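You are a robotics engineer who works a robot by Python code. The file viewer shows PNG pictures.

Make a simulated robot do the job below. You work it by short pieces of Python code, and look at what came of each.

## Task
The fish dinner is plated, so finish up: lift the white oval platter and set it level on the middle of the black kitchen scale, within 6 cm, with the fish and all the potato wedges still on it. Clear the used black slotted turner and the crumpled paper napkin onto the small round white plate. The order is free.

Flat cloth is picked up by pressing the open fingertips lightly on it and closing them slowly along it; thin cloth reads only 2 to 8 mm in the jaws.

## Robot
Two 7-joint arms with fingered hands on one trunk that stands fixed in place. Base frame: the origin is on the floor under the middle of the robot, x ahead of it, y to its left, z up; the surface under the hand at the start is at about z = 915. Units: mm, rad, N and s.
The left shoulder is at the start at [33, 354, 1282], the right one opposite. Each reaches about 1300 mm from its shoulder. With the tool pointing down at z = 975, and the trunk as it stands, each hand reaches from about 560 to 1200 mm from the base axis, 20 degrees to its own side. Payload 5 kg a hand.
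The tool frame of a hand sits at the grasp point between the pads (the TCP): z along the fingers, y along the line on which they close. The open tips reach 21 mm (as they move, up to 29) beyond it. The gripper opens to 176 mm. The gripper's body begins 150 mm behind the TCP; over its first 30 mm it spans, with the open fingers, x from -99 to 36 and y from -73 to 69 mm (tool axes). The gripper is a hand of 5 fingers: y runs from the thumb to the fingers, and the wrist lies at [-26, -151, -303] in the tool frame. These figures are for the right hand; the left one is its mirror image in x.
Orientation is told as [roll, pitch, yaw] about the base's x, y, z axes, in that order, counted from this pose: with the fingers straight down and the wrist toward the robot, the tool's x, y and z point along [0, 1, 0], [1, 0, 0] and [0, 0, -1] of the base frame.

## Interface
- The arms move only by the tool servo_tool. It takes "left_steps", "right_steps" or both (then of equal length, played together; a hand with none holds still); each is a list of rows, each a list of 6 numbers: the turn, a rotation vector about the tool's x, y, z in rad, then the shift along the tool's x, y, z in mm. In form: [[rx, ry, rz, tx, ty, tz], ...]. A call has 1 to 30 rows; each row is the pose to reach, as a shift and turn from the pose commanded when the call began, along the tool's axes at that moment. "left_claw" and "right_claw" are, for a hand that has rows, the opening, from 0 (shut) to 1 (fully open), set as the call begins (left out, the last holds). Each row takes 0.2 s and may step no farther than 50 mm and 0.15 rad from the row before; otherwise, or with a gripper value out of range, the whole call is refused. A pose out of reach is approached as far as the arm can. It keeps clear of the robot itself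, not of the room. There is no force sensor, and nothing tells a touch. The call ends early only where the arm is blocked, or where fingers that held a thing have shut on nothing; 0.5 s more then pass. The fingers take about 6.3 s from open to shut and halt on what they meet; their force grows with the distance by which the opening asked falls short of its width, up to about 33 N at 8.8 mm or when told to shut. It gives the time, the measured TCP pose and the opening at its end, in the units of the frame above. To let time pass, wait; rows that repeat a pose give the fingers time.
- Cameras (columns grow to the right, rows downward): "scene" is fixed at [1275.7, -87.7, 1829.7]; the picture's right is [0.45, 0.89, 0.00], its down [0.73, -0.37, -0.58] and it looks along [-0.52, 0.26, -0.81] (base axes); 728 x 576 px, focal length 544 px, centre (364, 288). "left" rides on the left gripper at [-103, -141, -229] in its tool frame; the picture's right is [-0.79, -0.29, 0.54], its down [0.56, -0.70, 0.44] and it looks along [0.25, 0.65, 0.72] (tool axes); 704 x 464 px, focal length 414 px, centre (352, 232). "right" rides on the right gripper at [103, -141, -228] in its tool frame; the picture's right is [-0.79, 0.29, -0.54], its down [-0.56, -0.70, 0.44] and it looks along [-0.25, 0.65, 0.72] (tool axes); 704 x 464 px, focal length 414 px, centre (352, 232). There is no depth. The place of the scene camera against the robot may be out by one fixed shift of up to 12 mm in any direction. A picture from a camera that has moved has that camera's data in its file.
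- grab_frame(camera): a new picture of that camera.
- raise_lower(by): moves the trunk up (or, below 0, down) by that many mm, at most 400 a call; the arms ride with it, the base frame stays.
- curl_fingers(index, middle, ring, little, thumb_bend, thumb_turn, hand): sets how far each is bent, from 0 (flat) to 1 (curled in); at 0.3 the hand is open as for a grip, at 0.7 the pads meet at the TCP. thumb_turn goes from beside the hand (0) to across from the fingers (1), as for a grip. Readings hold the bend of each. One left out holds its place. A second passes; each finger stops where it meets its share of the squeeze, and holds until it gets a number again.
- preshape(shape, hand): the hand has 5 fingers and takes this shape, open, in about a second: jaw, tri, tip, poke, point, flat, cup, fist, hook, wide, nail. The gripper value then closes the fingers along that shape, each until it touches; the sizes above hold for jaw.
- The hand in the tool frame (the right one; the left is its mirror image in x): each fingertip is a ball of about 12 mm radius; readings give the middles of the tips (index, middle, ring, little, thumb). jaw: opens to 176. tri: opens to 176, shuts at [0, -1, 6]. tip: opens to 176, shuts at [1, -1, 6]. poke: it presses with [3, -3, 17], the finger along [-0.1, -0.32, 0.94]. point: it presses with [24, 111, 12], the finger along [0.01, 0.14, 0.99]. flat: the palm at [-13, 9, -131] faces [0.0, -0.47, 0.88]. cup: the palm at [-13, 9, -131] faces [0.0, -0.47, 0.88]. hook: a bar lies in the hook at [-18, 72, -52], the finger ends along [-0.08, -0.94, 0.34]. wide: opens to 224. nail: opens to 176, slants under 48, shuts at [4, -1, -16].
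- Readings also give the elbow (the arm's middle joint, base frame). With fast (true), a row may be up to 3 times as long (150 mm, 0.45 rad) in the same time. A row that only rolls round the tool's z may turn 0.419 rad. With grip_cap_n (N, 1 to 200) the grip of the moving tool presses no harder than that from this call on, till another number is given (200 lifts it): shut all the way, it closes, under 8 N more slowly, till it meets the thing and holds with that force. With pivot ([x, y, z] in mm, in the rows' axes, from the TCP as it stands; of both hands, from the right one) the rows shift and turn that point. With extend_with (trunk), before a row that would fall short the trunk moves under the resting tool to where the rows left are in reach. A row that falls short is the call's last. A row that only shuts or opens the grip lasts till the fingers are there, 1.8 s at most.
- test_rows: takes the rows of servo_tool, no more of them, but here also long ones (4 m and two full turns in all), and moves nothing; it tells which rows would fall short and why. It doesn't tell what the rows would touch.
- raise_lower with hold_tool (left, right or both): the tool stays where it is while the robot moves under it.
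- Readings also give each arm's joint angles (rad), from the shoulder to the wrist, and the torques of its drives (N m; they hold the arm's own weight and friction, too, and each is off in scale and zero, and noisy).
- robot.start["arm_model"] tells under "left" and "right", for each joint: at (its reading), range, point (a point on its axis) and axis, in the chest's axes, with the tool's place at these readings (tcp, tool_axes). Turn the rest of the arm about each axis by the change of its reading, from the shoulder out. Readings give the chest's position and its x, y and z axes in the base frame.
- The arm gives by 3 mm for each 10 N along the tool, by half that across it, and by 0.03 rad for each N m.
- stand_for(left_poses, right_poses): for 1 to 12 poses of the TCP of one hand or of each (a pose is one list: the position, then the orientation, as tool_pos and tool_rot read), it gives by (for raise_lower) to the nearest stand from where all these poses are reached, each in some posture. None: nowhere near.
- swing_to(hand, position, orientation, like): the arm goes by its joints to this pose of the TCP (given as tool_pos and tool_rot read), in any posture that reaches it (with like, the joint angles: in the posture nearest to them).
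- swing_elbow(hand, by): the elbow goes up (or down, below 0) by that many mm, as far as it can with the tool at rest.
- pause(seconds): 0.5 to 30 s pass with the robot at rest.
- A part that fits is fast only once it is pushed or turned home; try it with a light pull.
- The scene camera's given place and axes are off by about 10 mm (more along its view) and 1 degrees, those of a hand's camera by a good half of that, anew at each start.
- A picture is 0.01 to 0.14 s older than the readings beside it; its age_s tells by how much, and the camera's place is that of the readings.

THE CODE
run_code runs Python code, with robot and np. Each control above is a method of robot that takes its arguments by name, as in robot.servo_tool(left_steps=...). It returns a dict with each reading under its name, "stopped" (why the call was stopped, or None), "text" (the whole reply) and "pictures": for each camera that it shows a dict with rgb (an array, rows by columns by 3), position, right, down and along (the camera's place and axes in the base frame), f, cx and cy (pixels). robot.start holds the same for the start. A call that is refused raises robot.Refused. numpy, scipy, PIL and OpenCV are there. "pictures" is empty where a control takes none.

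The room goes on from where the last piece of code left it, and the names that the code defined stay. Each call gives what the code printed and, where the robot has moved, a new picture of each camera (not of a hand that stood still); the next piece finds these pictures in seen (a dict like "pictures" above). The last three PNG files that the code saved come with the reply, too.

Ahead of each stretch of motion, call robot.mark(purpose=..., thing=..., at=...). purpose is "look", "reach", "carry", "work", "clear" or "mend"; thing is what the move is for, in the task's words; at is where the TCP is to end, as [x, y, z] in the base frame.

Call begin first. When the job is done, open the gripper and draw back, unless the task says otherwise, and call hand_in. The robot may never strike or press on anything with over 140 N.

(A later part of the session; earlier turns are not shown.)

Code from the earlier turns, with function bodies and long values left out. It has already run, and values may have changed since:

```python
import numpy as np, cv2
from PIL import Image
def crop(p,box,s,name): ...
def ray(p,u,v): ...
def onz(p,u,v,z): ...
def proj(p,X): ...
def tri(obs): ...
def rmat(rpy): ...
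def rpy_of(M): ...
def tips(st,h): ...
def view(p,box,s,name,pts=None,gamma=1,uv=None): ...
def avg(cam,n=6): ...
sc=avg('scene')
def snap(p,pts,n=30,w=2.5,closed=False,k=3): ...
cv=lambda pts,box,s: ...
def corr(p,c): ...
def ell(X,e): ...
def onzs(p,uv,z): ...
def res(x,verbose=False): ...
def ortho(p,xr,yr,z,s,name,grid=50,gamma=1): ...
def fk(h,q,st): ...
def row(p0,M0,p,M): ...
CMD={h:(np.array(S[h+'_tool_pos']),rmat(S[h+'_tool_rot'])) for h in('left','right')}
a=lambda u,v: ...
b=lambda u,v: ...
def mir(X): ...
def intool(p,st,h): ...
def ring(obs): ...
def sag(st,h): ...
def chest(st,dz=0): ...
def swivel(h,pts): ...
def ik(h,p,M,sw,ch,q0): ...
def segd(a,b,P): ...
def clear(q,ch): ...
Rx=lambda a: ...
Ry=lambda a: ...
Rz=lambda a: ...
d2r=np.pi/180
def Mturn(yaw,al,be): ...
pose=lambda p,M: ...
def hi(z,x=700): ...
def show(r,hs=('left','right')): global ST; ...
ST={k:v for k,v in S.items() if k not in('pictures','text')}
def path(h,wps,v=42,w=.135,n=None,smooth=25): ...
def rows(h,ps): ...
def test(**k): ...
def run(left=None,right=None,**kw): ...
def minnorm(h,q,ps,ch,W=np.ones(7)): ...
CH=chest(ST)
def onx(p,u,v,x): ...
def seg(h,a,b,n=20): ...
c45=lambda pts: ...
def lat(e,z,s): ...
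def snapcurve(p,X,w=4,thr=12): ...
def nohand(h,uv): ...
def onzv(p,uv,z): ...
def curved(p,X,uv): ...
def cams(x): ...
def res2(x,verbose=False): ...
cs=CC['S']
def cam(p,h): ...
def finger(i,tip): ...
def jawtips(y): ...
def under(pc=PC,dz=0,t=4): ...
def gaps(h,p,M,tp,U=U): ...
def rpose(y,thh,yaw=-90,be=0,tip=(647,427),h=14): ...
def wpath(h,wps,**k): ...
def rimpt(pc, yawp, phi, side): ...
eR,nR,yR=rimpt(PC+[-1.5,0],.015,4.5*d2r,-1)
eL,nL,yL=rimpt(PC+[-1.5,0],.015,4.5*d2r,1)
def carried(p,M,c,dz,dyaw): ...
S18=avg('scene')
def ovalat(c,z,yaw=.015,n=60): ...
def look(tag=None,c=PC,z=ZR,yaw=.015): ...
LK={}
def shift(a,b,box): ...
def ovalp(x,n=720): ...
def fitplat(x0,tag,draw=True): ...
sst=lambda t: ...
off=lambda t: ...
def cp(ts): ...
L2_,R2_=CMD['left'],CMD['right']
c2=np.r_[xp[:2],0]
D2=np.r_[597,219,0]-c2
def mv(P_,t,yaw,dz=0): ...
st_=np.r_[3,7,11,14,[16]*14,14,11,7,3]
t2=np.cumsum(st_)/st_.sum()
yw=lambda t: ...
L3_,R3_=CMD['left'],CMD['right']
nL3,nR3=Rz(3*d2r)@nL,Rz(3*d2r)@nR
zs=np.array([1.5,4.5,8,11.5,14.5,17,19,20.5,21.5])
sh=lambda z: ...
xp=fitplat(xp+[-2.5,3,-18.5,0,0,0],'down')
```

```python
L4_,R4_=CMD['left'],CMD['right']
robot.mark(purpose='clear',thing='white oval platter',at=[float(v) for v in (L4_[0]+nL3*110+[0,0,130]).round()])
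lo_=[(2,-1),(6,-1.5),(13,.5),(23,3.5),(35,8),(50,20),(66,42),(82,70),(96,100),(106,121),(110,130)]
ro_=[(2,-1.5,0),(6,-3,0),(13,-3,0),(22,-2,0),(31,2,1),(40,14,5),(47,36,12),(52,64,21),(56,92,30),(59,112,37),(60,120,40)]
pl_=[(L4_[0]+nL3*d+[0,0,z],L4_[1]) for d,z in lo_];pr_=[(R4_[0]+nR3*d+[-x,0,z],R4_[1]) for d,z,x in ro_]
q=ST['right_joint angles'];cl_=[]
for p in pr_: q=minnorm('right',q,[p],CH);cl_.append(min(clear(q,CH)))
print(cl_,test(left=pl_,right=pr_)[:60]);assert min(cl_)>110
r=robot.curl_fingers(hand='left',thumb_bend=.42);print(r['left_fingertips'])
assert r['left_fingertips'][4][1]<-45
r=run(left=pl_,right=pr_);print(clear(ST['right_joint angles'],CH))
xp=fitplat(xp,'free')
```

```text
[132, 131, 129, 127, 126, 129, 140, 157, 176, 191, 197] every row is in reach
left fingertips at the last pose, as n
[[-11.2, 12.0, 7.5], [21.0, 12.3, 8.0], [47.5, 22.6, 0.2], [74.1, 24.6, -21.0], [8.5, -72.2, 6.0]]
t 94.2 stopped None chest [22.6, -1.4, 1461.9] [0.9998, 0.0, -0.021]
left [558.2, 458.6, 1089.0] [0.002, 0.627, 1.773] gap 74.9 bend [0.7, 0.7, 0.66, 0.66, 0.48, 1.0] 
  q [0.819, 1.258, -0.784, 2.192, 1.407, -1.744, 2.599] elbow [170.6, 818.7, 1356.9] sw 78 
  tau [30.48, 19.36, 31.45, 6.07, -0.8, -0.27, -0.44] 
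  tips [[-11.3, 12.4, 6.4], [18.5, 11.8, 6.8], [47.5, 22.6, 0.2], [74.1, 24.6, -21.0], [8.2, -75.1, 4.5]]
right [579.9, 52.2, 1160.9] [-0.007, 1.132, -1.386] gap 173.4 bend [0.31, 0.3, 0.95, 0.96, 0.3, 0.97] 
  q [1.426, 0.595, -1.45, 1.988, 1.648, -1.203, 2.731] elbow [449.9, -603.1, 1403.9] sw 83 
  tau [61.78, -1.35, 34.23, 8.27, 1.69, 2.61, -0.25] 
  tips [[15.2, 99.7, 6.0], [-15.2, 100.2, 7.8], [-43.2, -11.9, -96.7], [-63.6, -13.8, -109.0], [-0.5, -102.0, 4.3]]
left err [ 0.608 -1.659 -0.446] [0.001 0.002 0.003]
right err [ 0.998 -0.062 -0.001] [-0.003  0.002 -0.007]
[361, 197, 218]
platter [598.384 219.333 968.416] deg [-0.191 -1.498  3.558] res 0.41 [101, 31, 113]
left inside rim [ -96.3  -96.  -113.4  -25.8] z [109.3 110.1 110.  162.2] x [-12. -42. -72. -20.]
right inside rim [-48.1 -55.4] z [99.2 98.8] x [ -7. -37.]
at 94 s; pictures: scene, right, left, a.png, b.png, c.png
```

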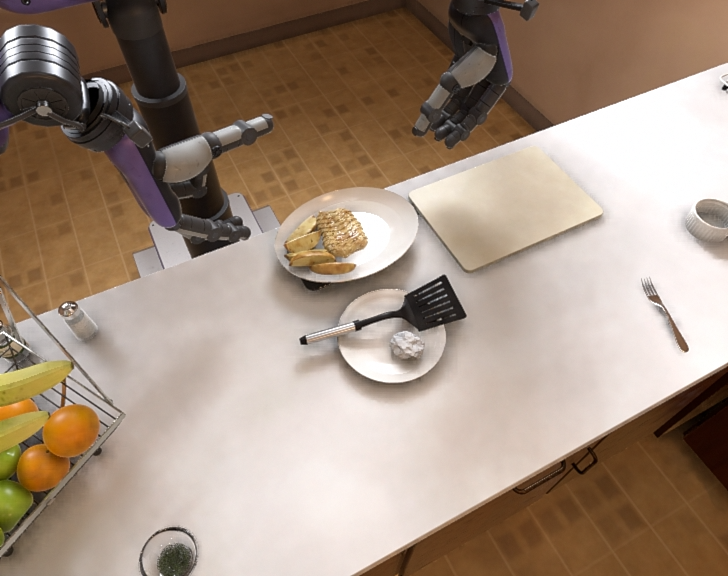

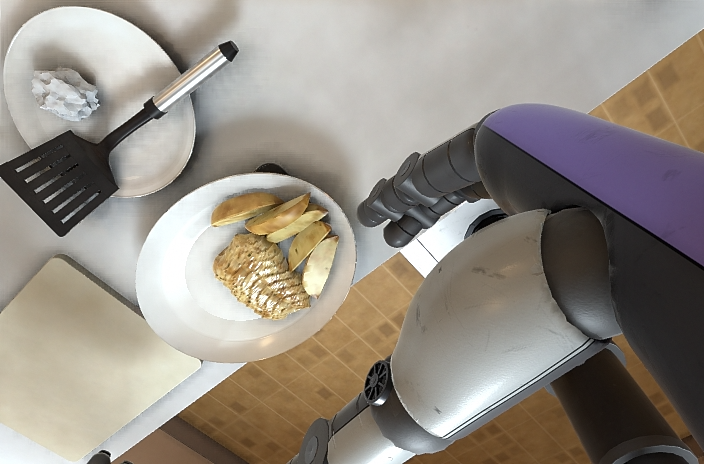

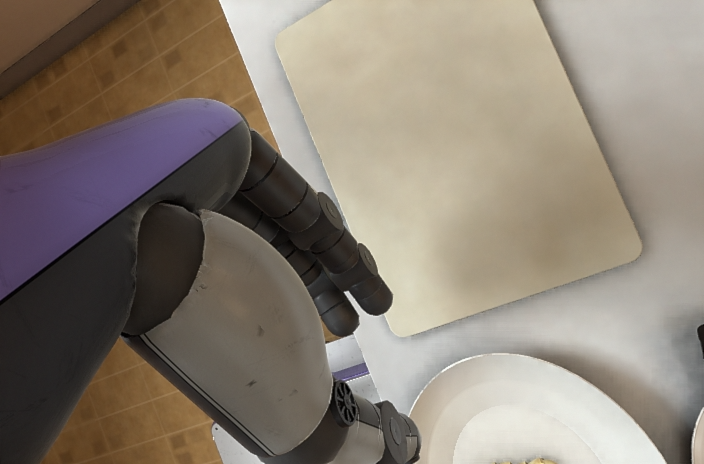

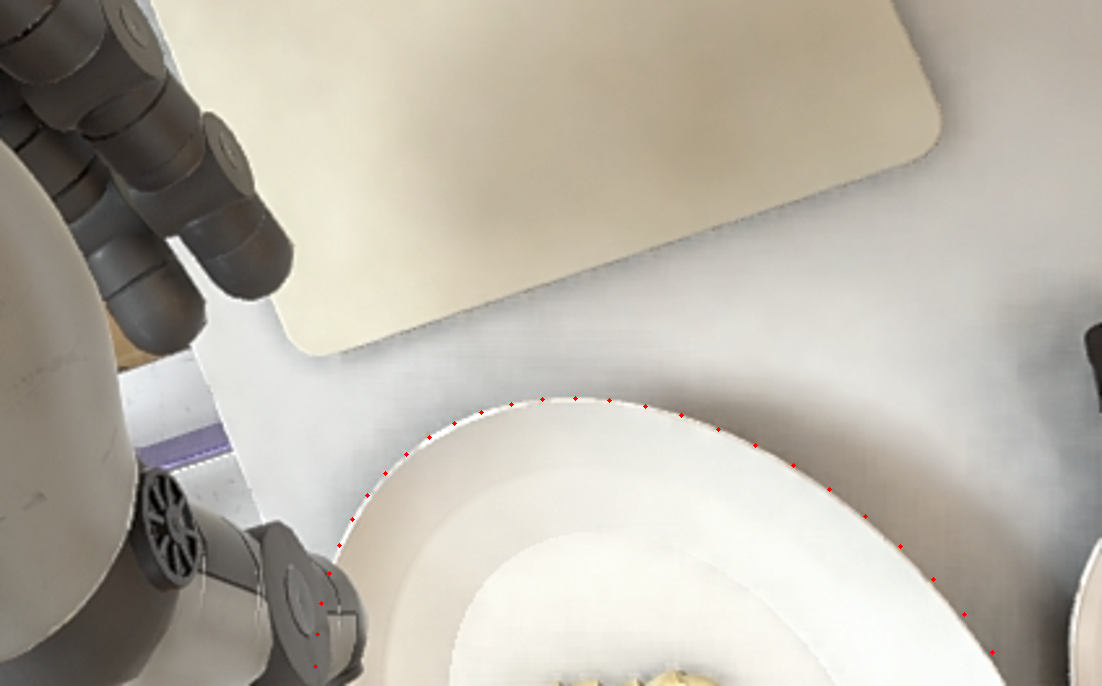

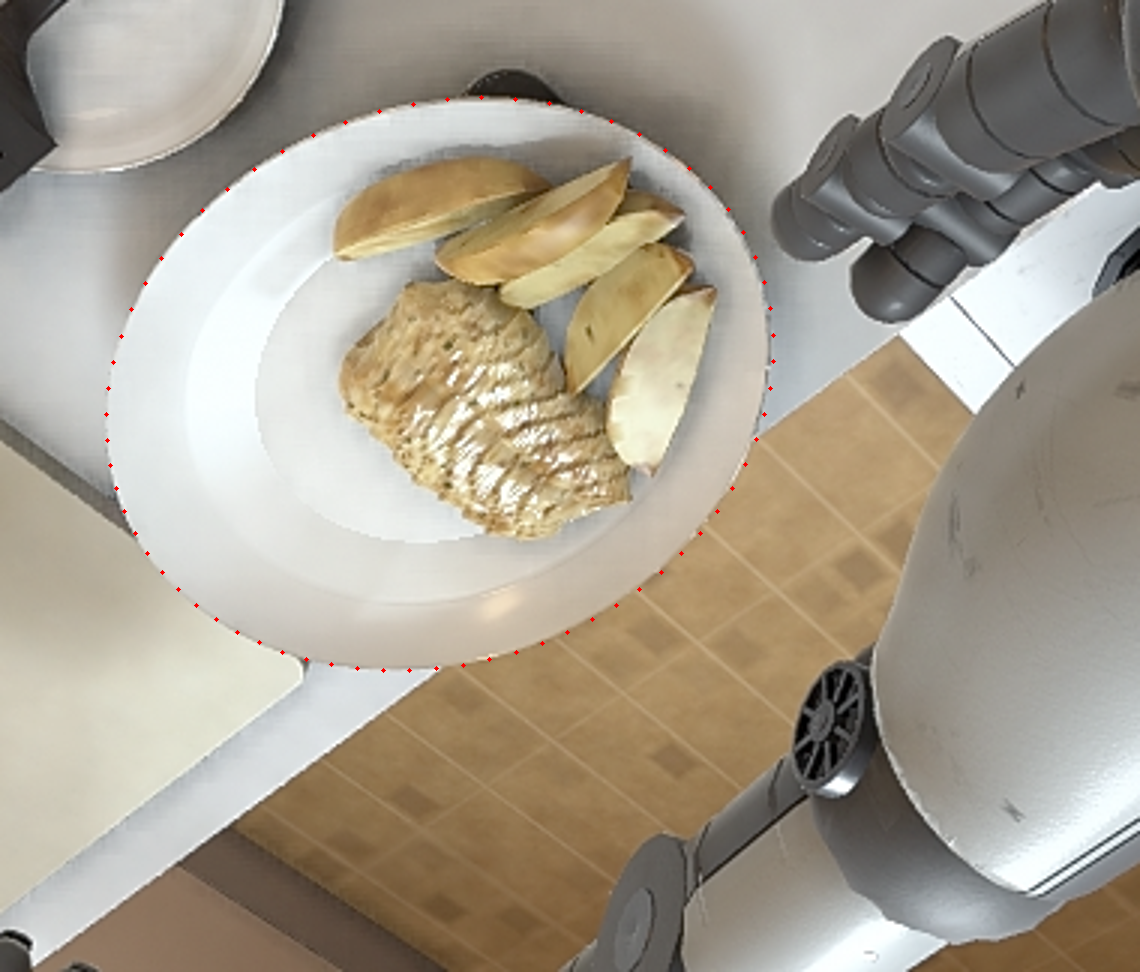

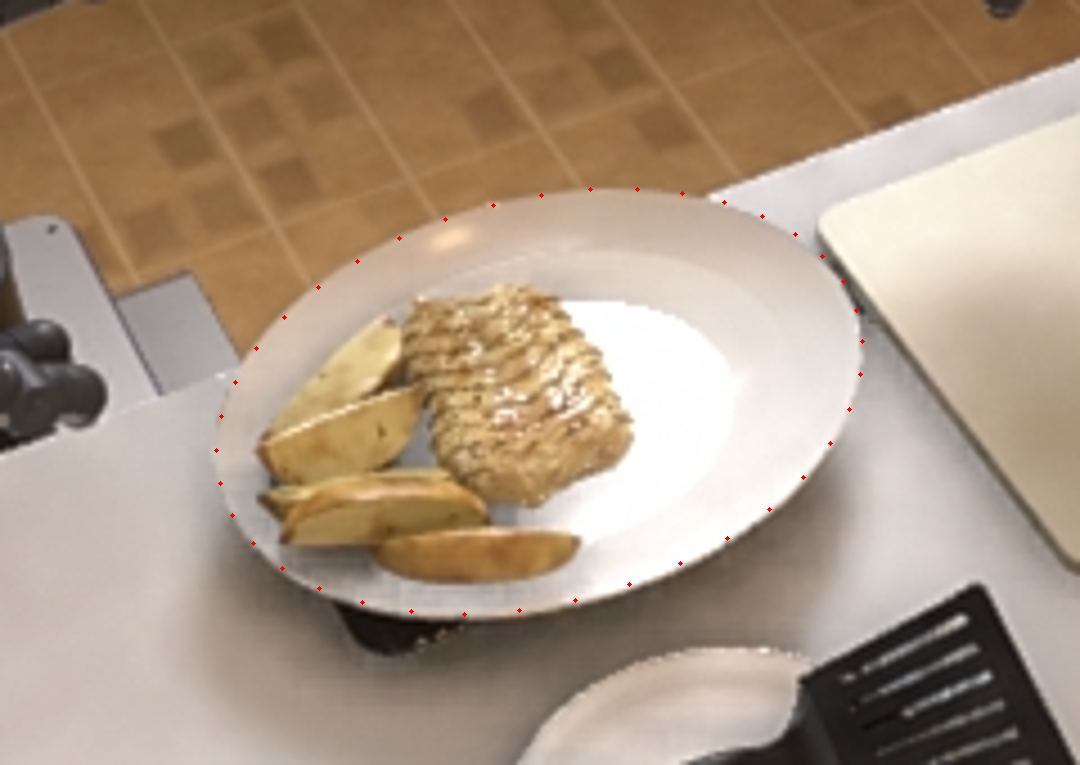

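```python
r=run(left=path('left',[(CMD['left'][0]+[0,35,45],CMD['left'][1])],n=5),left_claw=1.0)
SF=avg('scene');RF=cam(avg('right'),'right')
for n_,bx in dict(board=(560,200,615,240),scale=(302,284,326,296),salt=(52,295,102,346),basket=(0,355,130,540),bowl=(132,520,205,574),fork=(635,270,695,356),cup=(682,192,727,246),plate=(350,362,430,390)).items():
    try: print(n_,shift(sc['rgb'],SF['rgb'],bx))
    except Exception as e: print(n_,'n/a')
print('platter since set-down',shift(LK['down'][0]['rgb'],SF['rgb'],(282,205,372,276)))
print('turner+napkin since placing',shift(S18['rgb'],SF['rgb'],(350,285,470,365)))
sc4=np.array([onz(cs,*uv,933) for uv in((280,238),(310,293),(401,254),(367,203))]);print('scale middle',sc4.mean(0),'offset',np.linalg.norm(sc4.mean(0)[:2]-xp[:2]))
print('turner end',tri([(cs,299.5,341.5),(RF,235,46)]),'napkin',tri([(cs,407,345.5),(RF,65,94)]))
Image.fromarray(np.hstack([sc['rgb'],SF['rgb']])).save('a.png');view(SF,(260,170,490,400),5,'b.png')
```

```text
t 95.6 stopped None chest [22.6, -1.3, 1461.9] [0.9998, 0.0, -0.0209]
left [557.0, 492.0, 1133.9] [0.003, 0.627, 1.773] gap 168.8 bend [0.3, 0.3, 0.3, 0.31, 0.31, 0.97] 
  q [0.857, 1.318, -0.733, 2.169, 1.487, -1.78, 2.538] elbow [152.1, 832.0, 1383.7] sw 78 
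  tau [29.41, 22.96, 31.69, 4.88, -1.17, -0.35, -0.03] 
  tips [[-11.1, 98.6, 6.0], [18.9, 99.2, 7.3], [48.3, 100.7, -0.2], [74.6, 96.9, -30.4], [-0.4, -101.2, 3.8]]
left err [-0.592 -3.259 -0.546] [0.001 0.003 0.002]
board [ 1.064 -0.144]
scale [-0.83  -0.751]
salt [ 0.071 -0.026]
basket [0.07  0.142]
bowl [-0.006 -0.021]
fork [-0.041 -0.045]
cup [0.011 0.084]
plate [-0.168  0.332]
platter since set-down [-0.31   0.376]
turner+napkin since placing [0.814 0.032]
scale middle [598.945 199.968 933.   ] offset 19.373189486223936
turner end (array([779.5,  34.9, 950. ]), [0.8, 0.8]) napkin (array([869.2, 206.2, 939.8]), [0.7, 0.7])
at 97 s; pictures: scene, left, a.png, b.png
```

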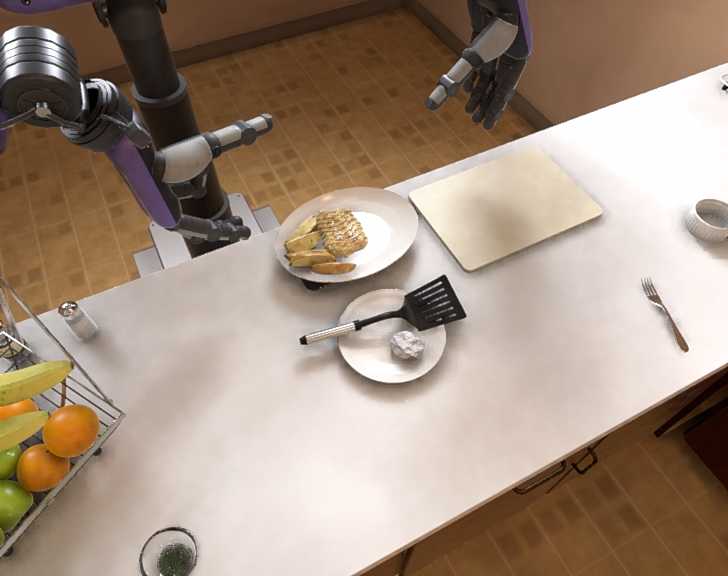

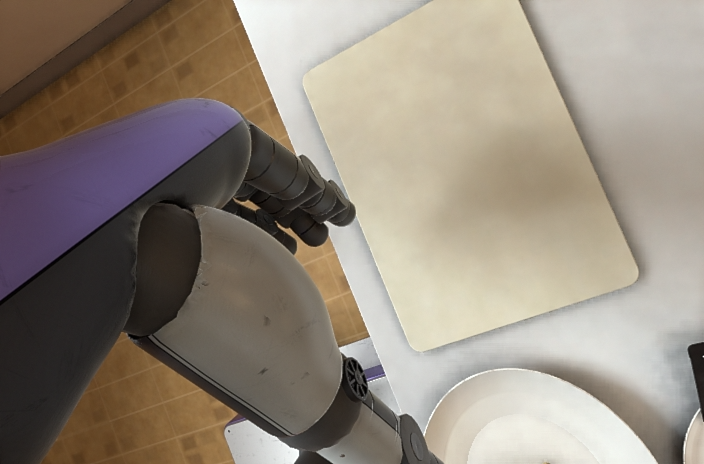

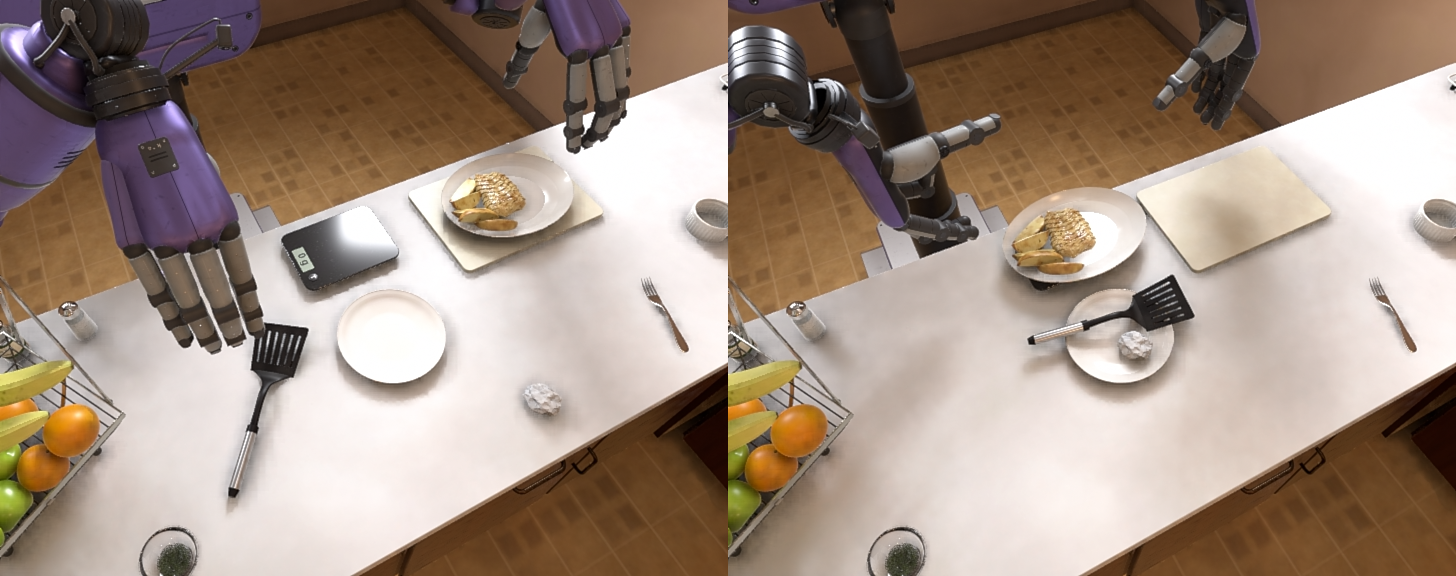

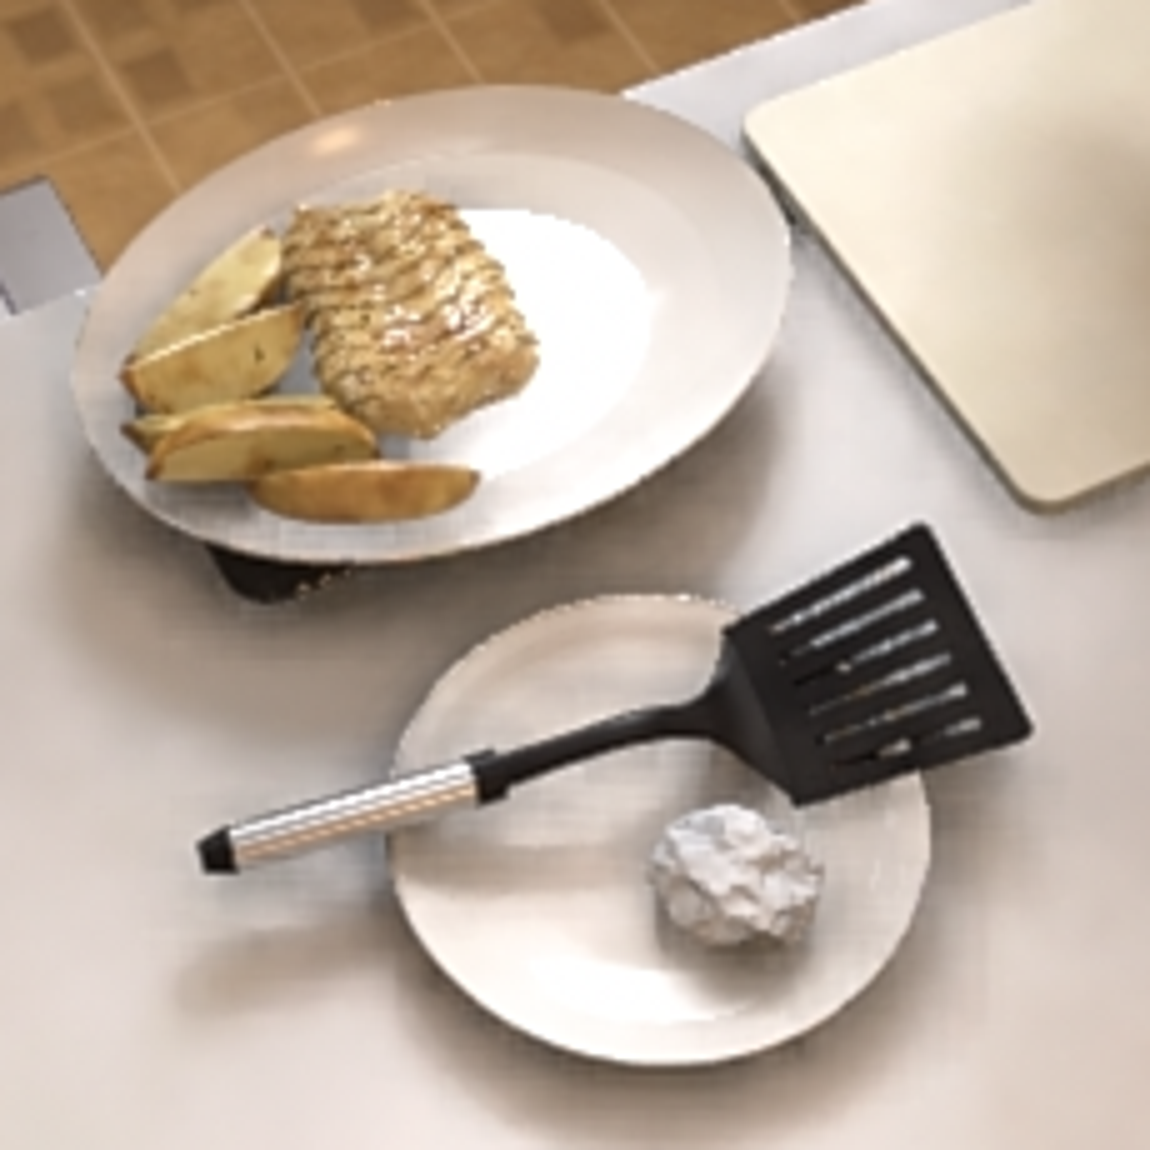

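Request:
hand_in()

```text
Handed in.
```

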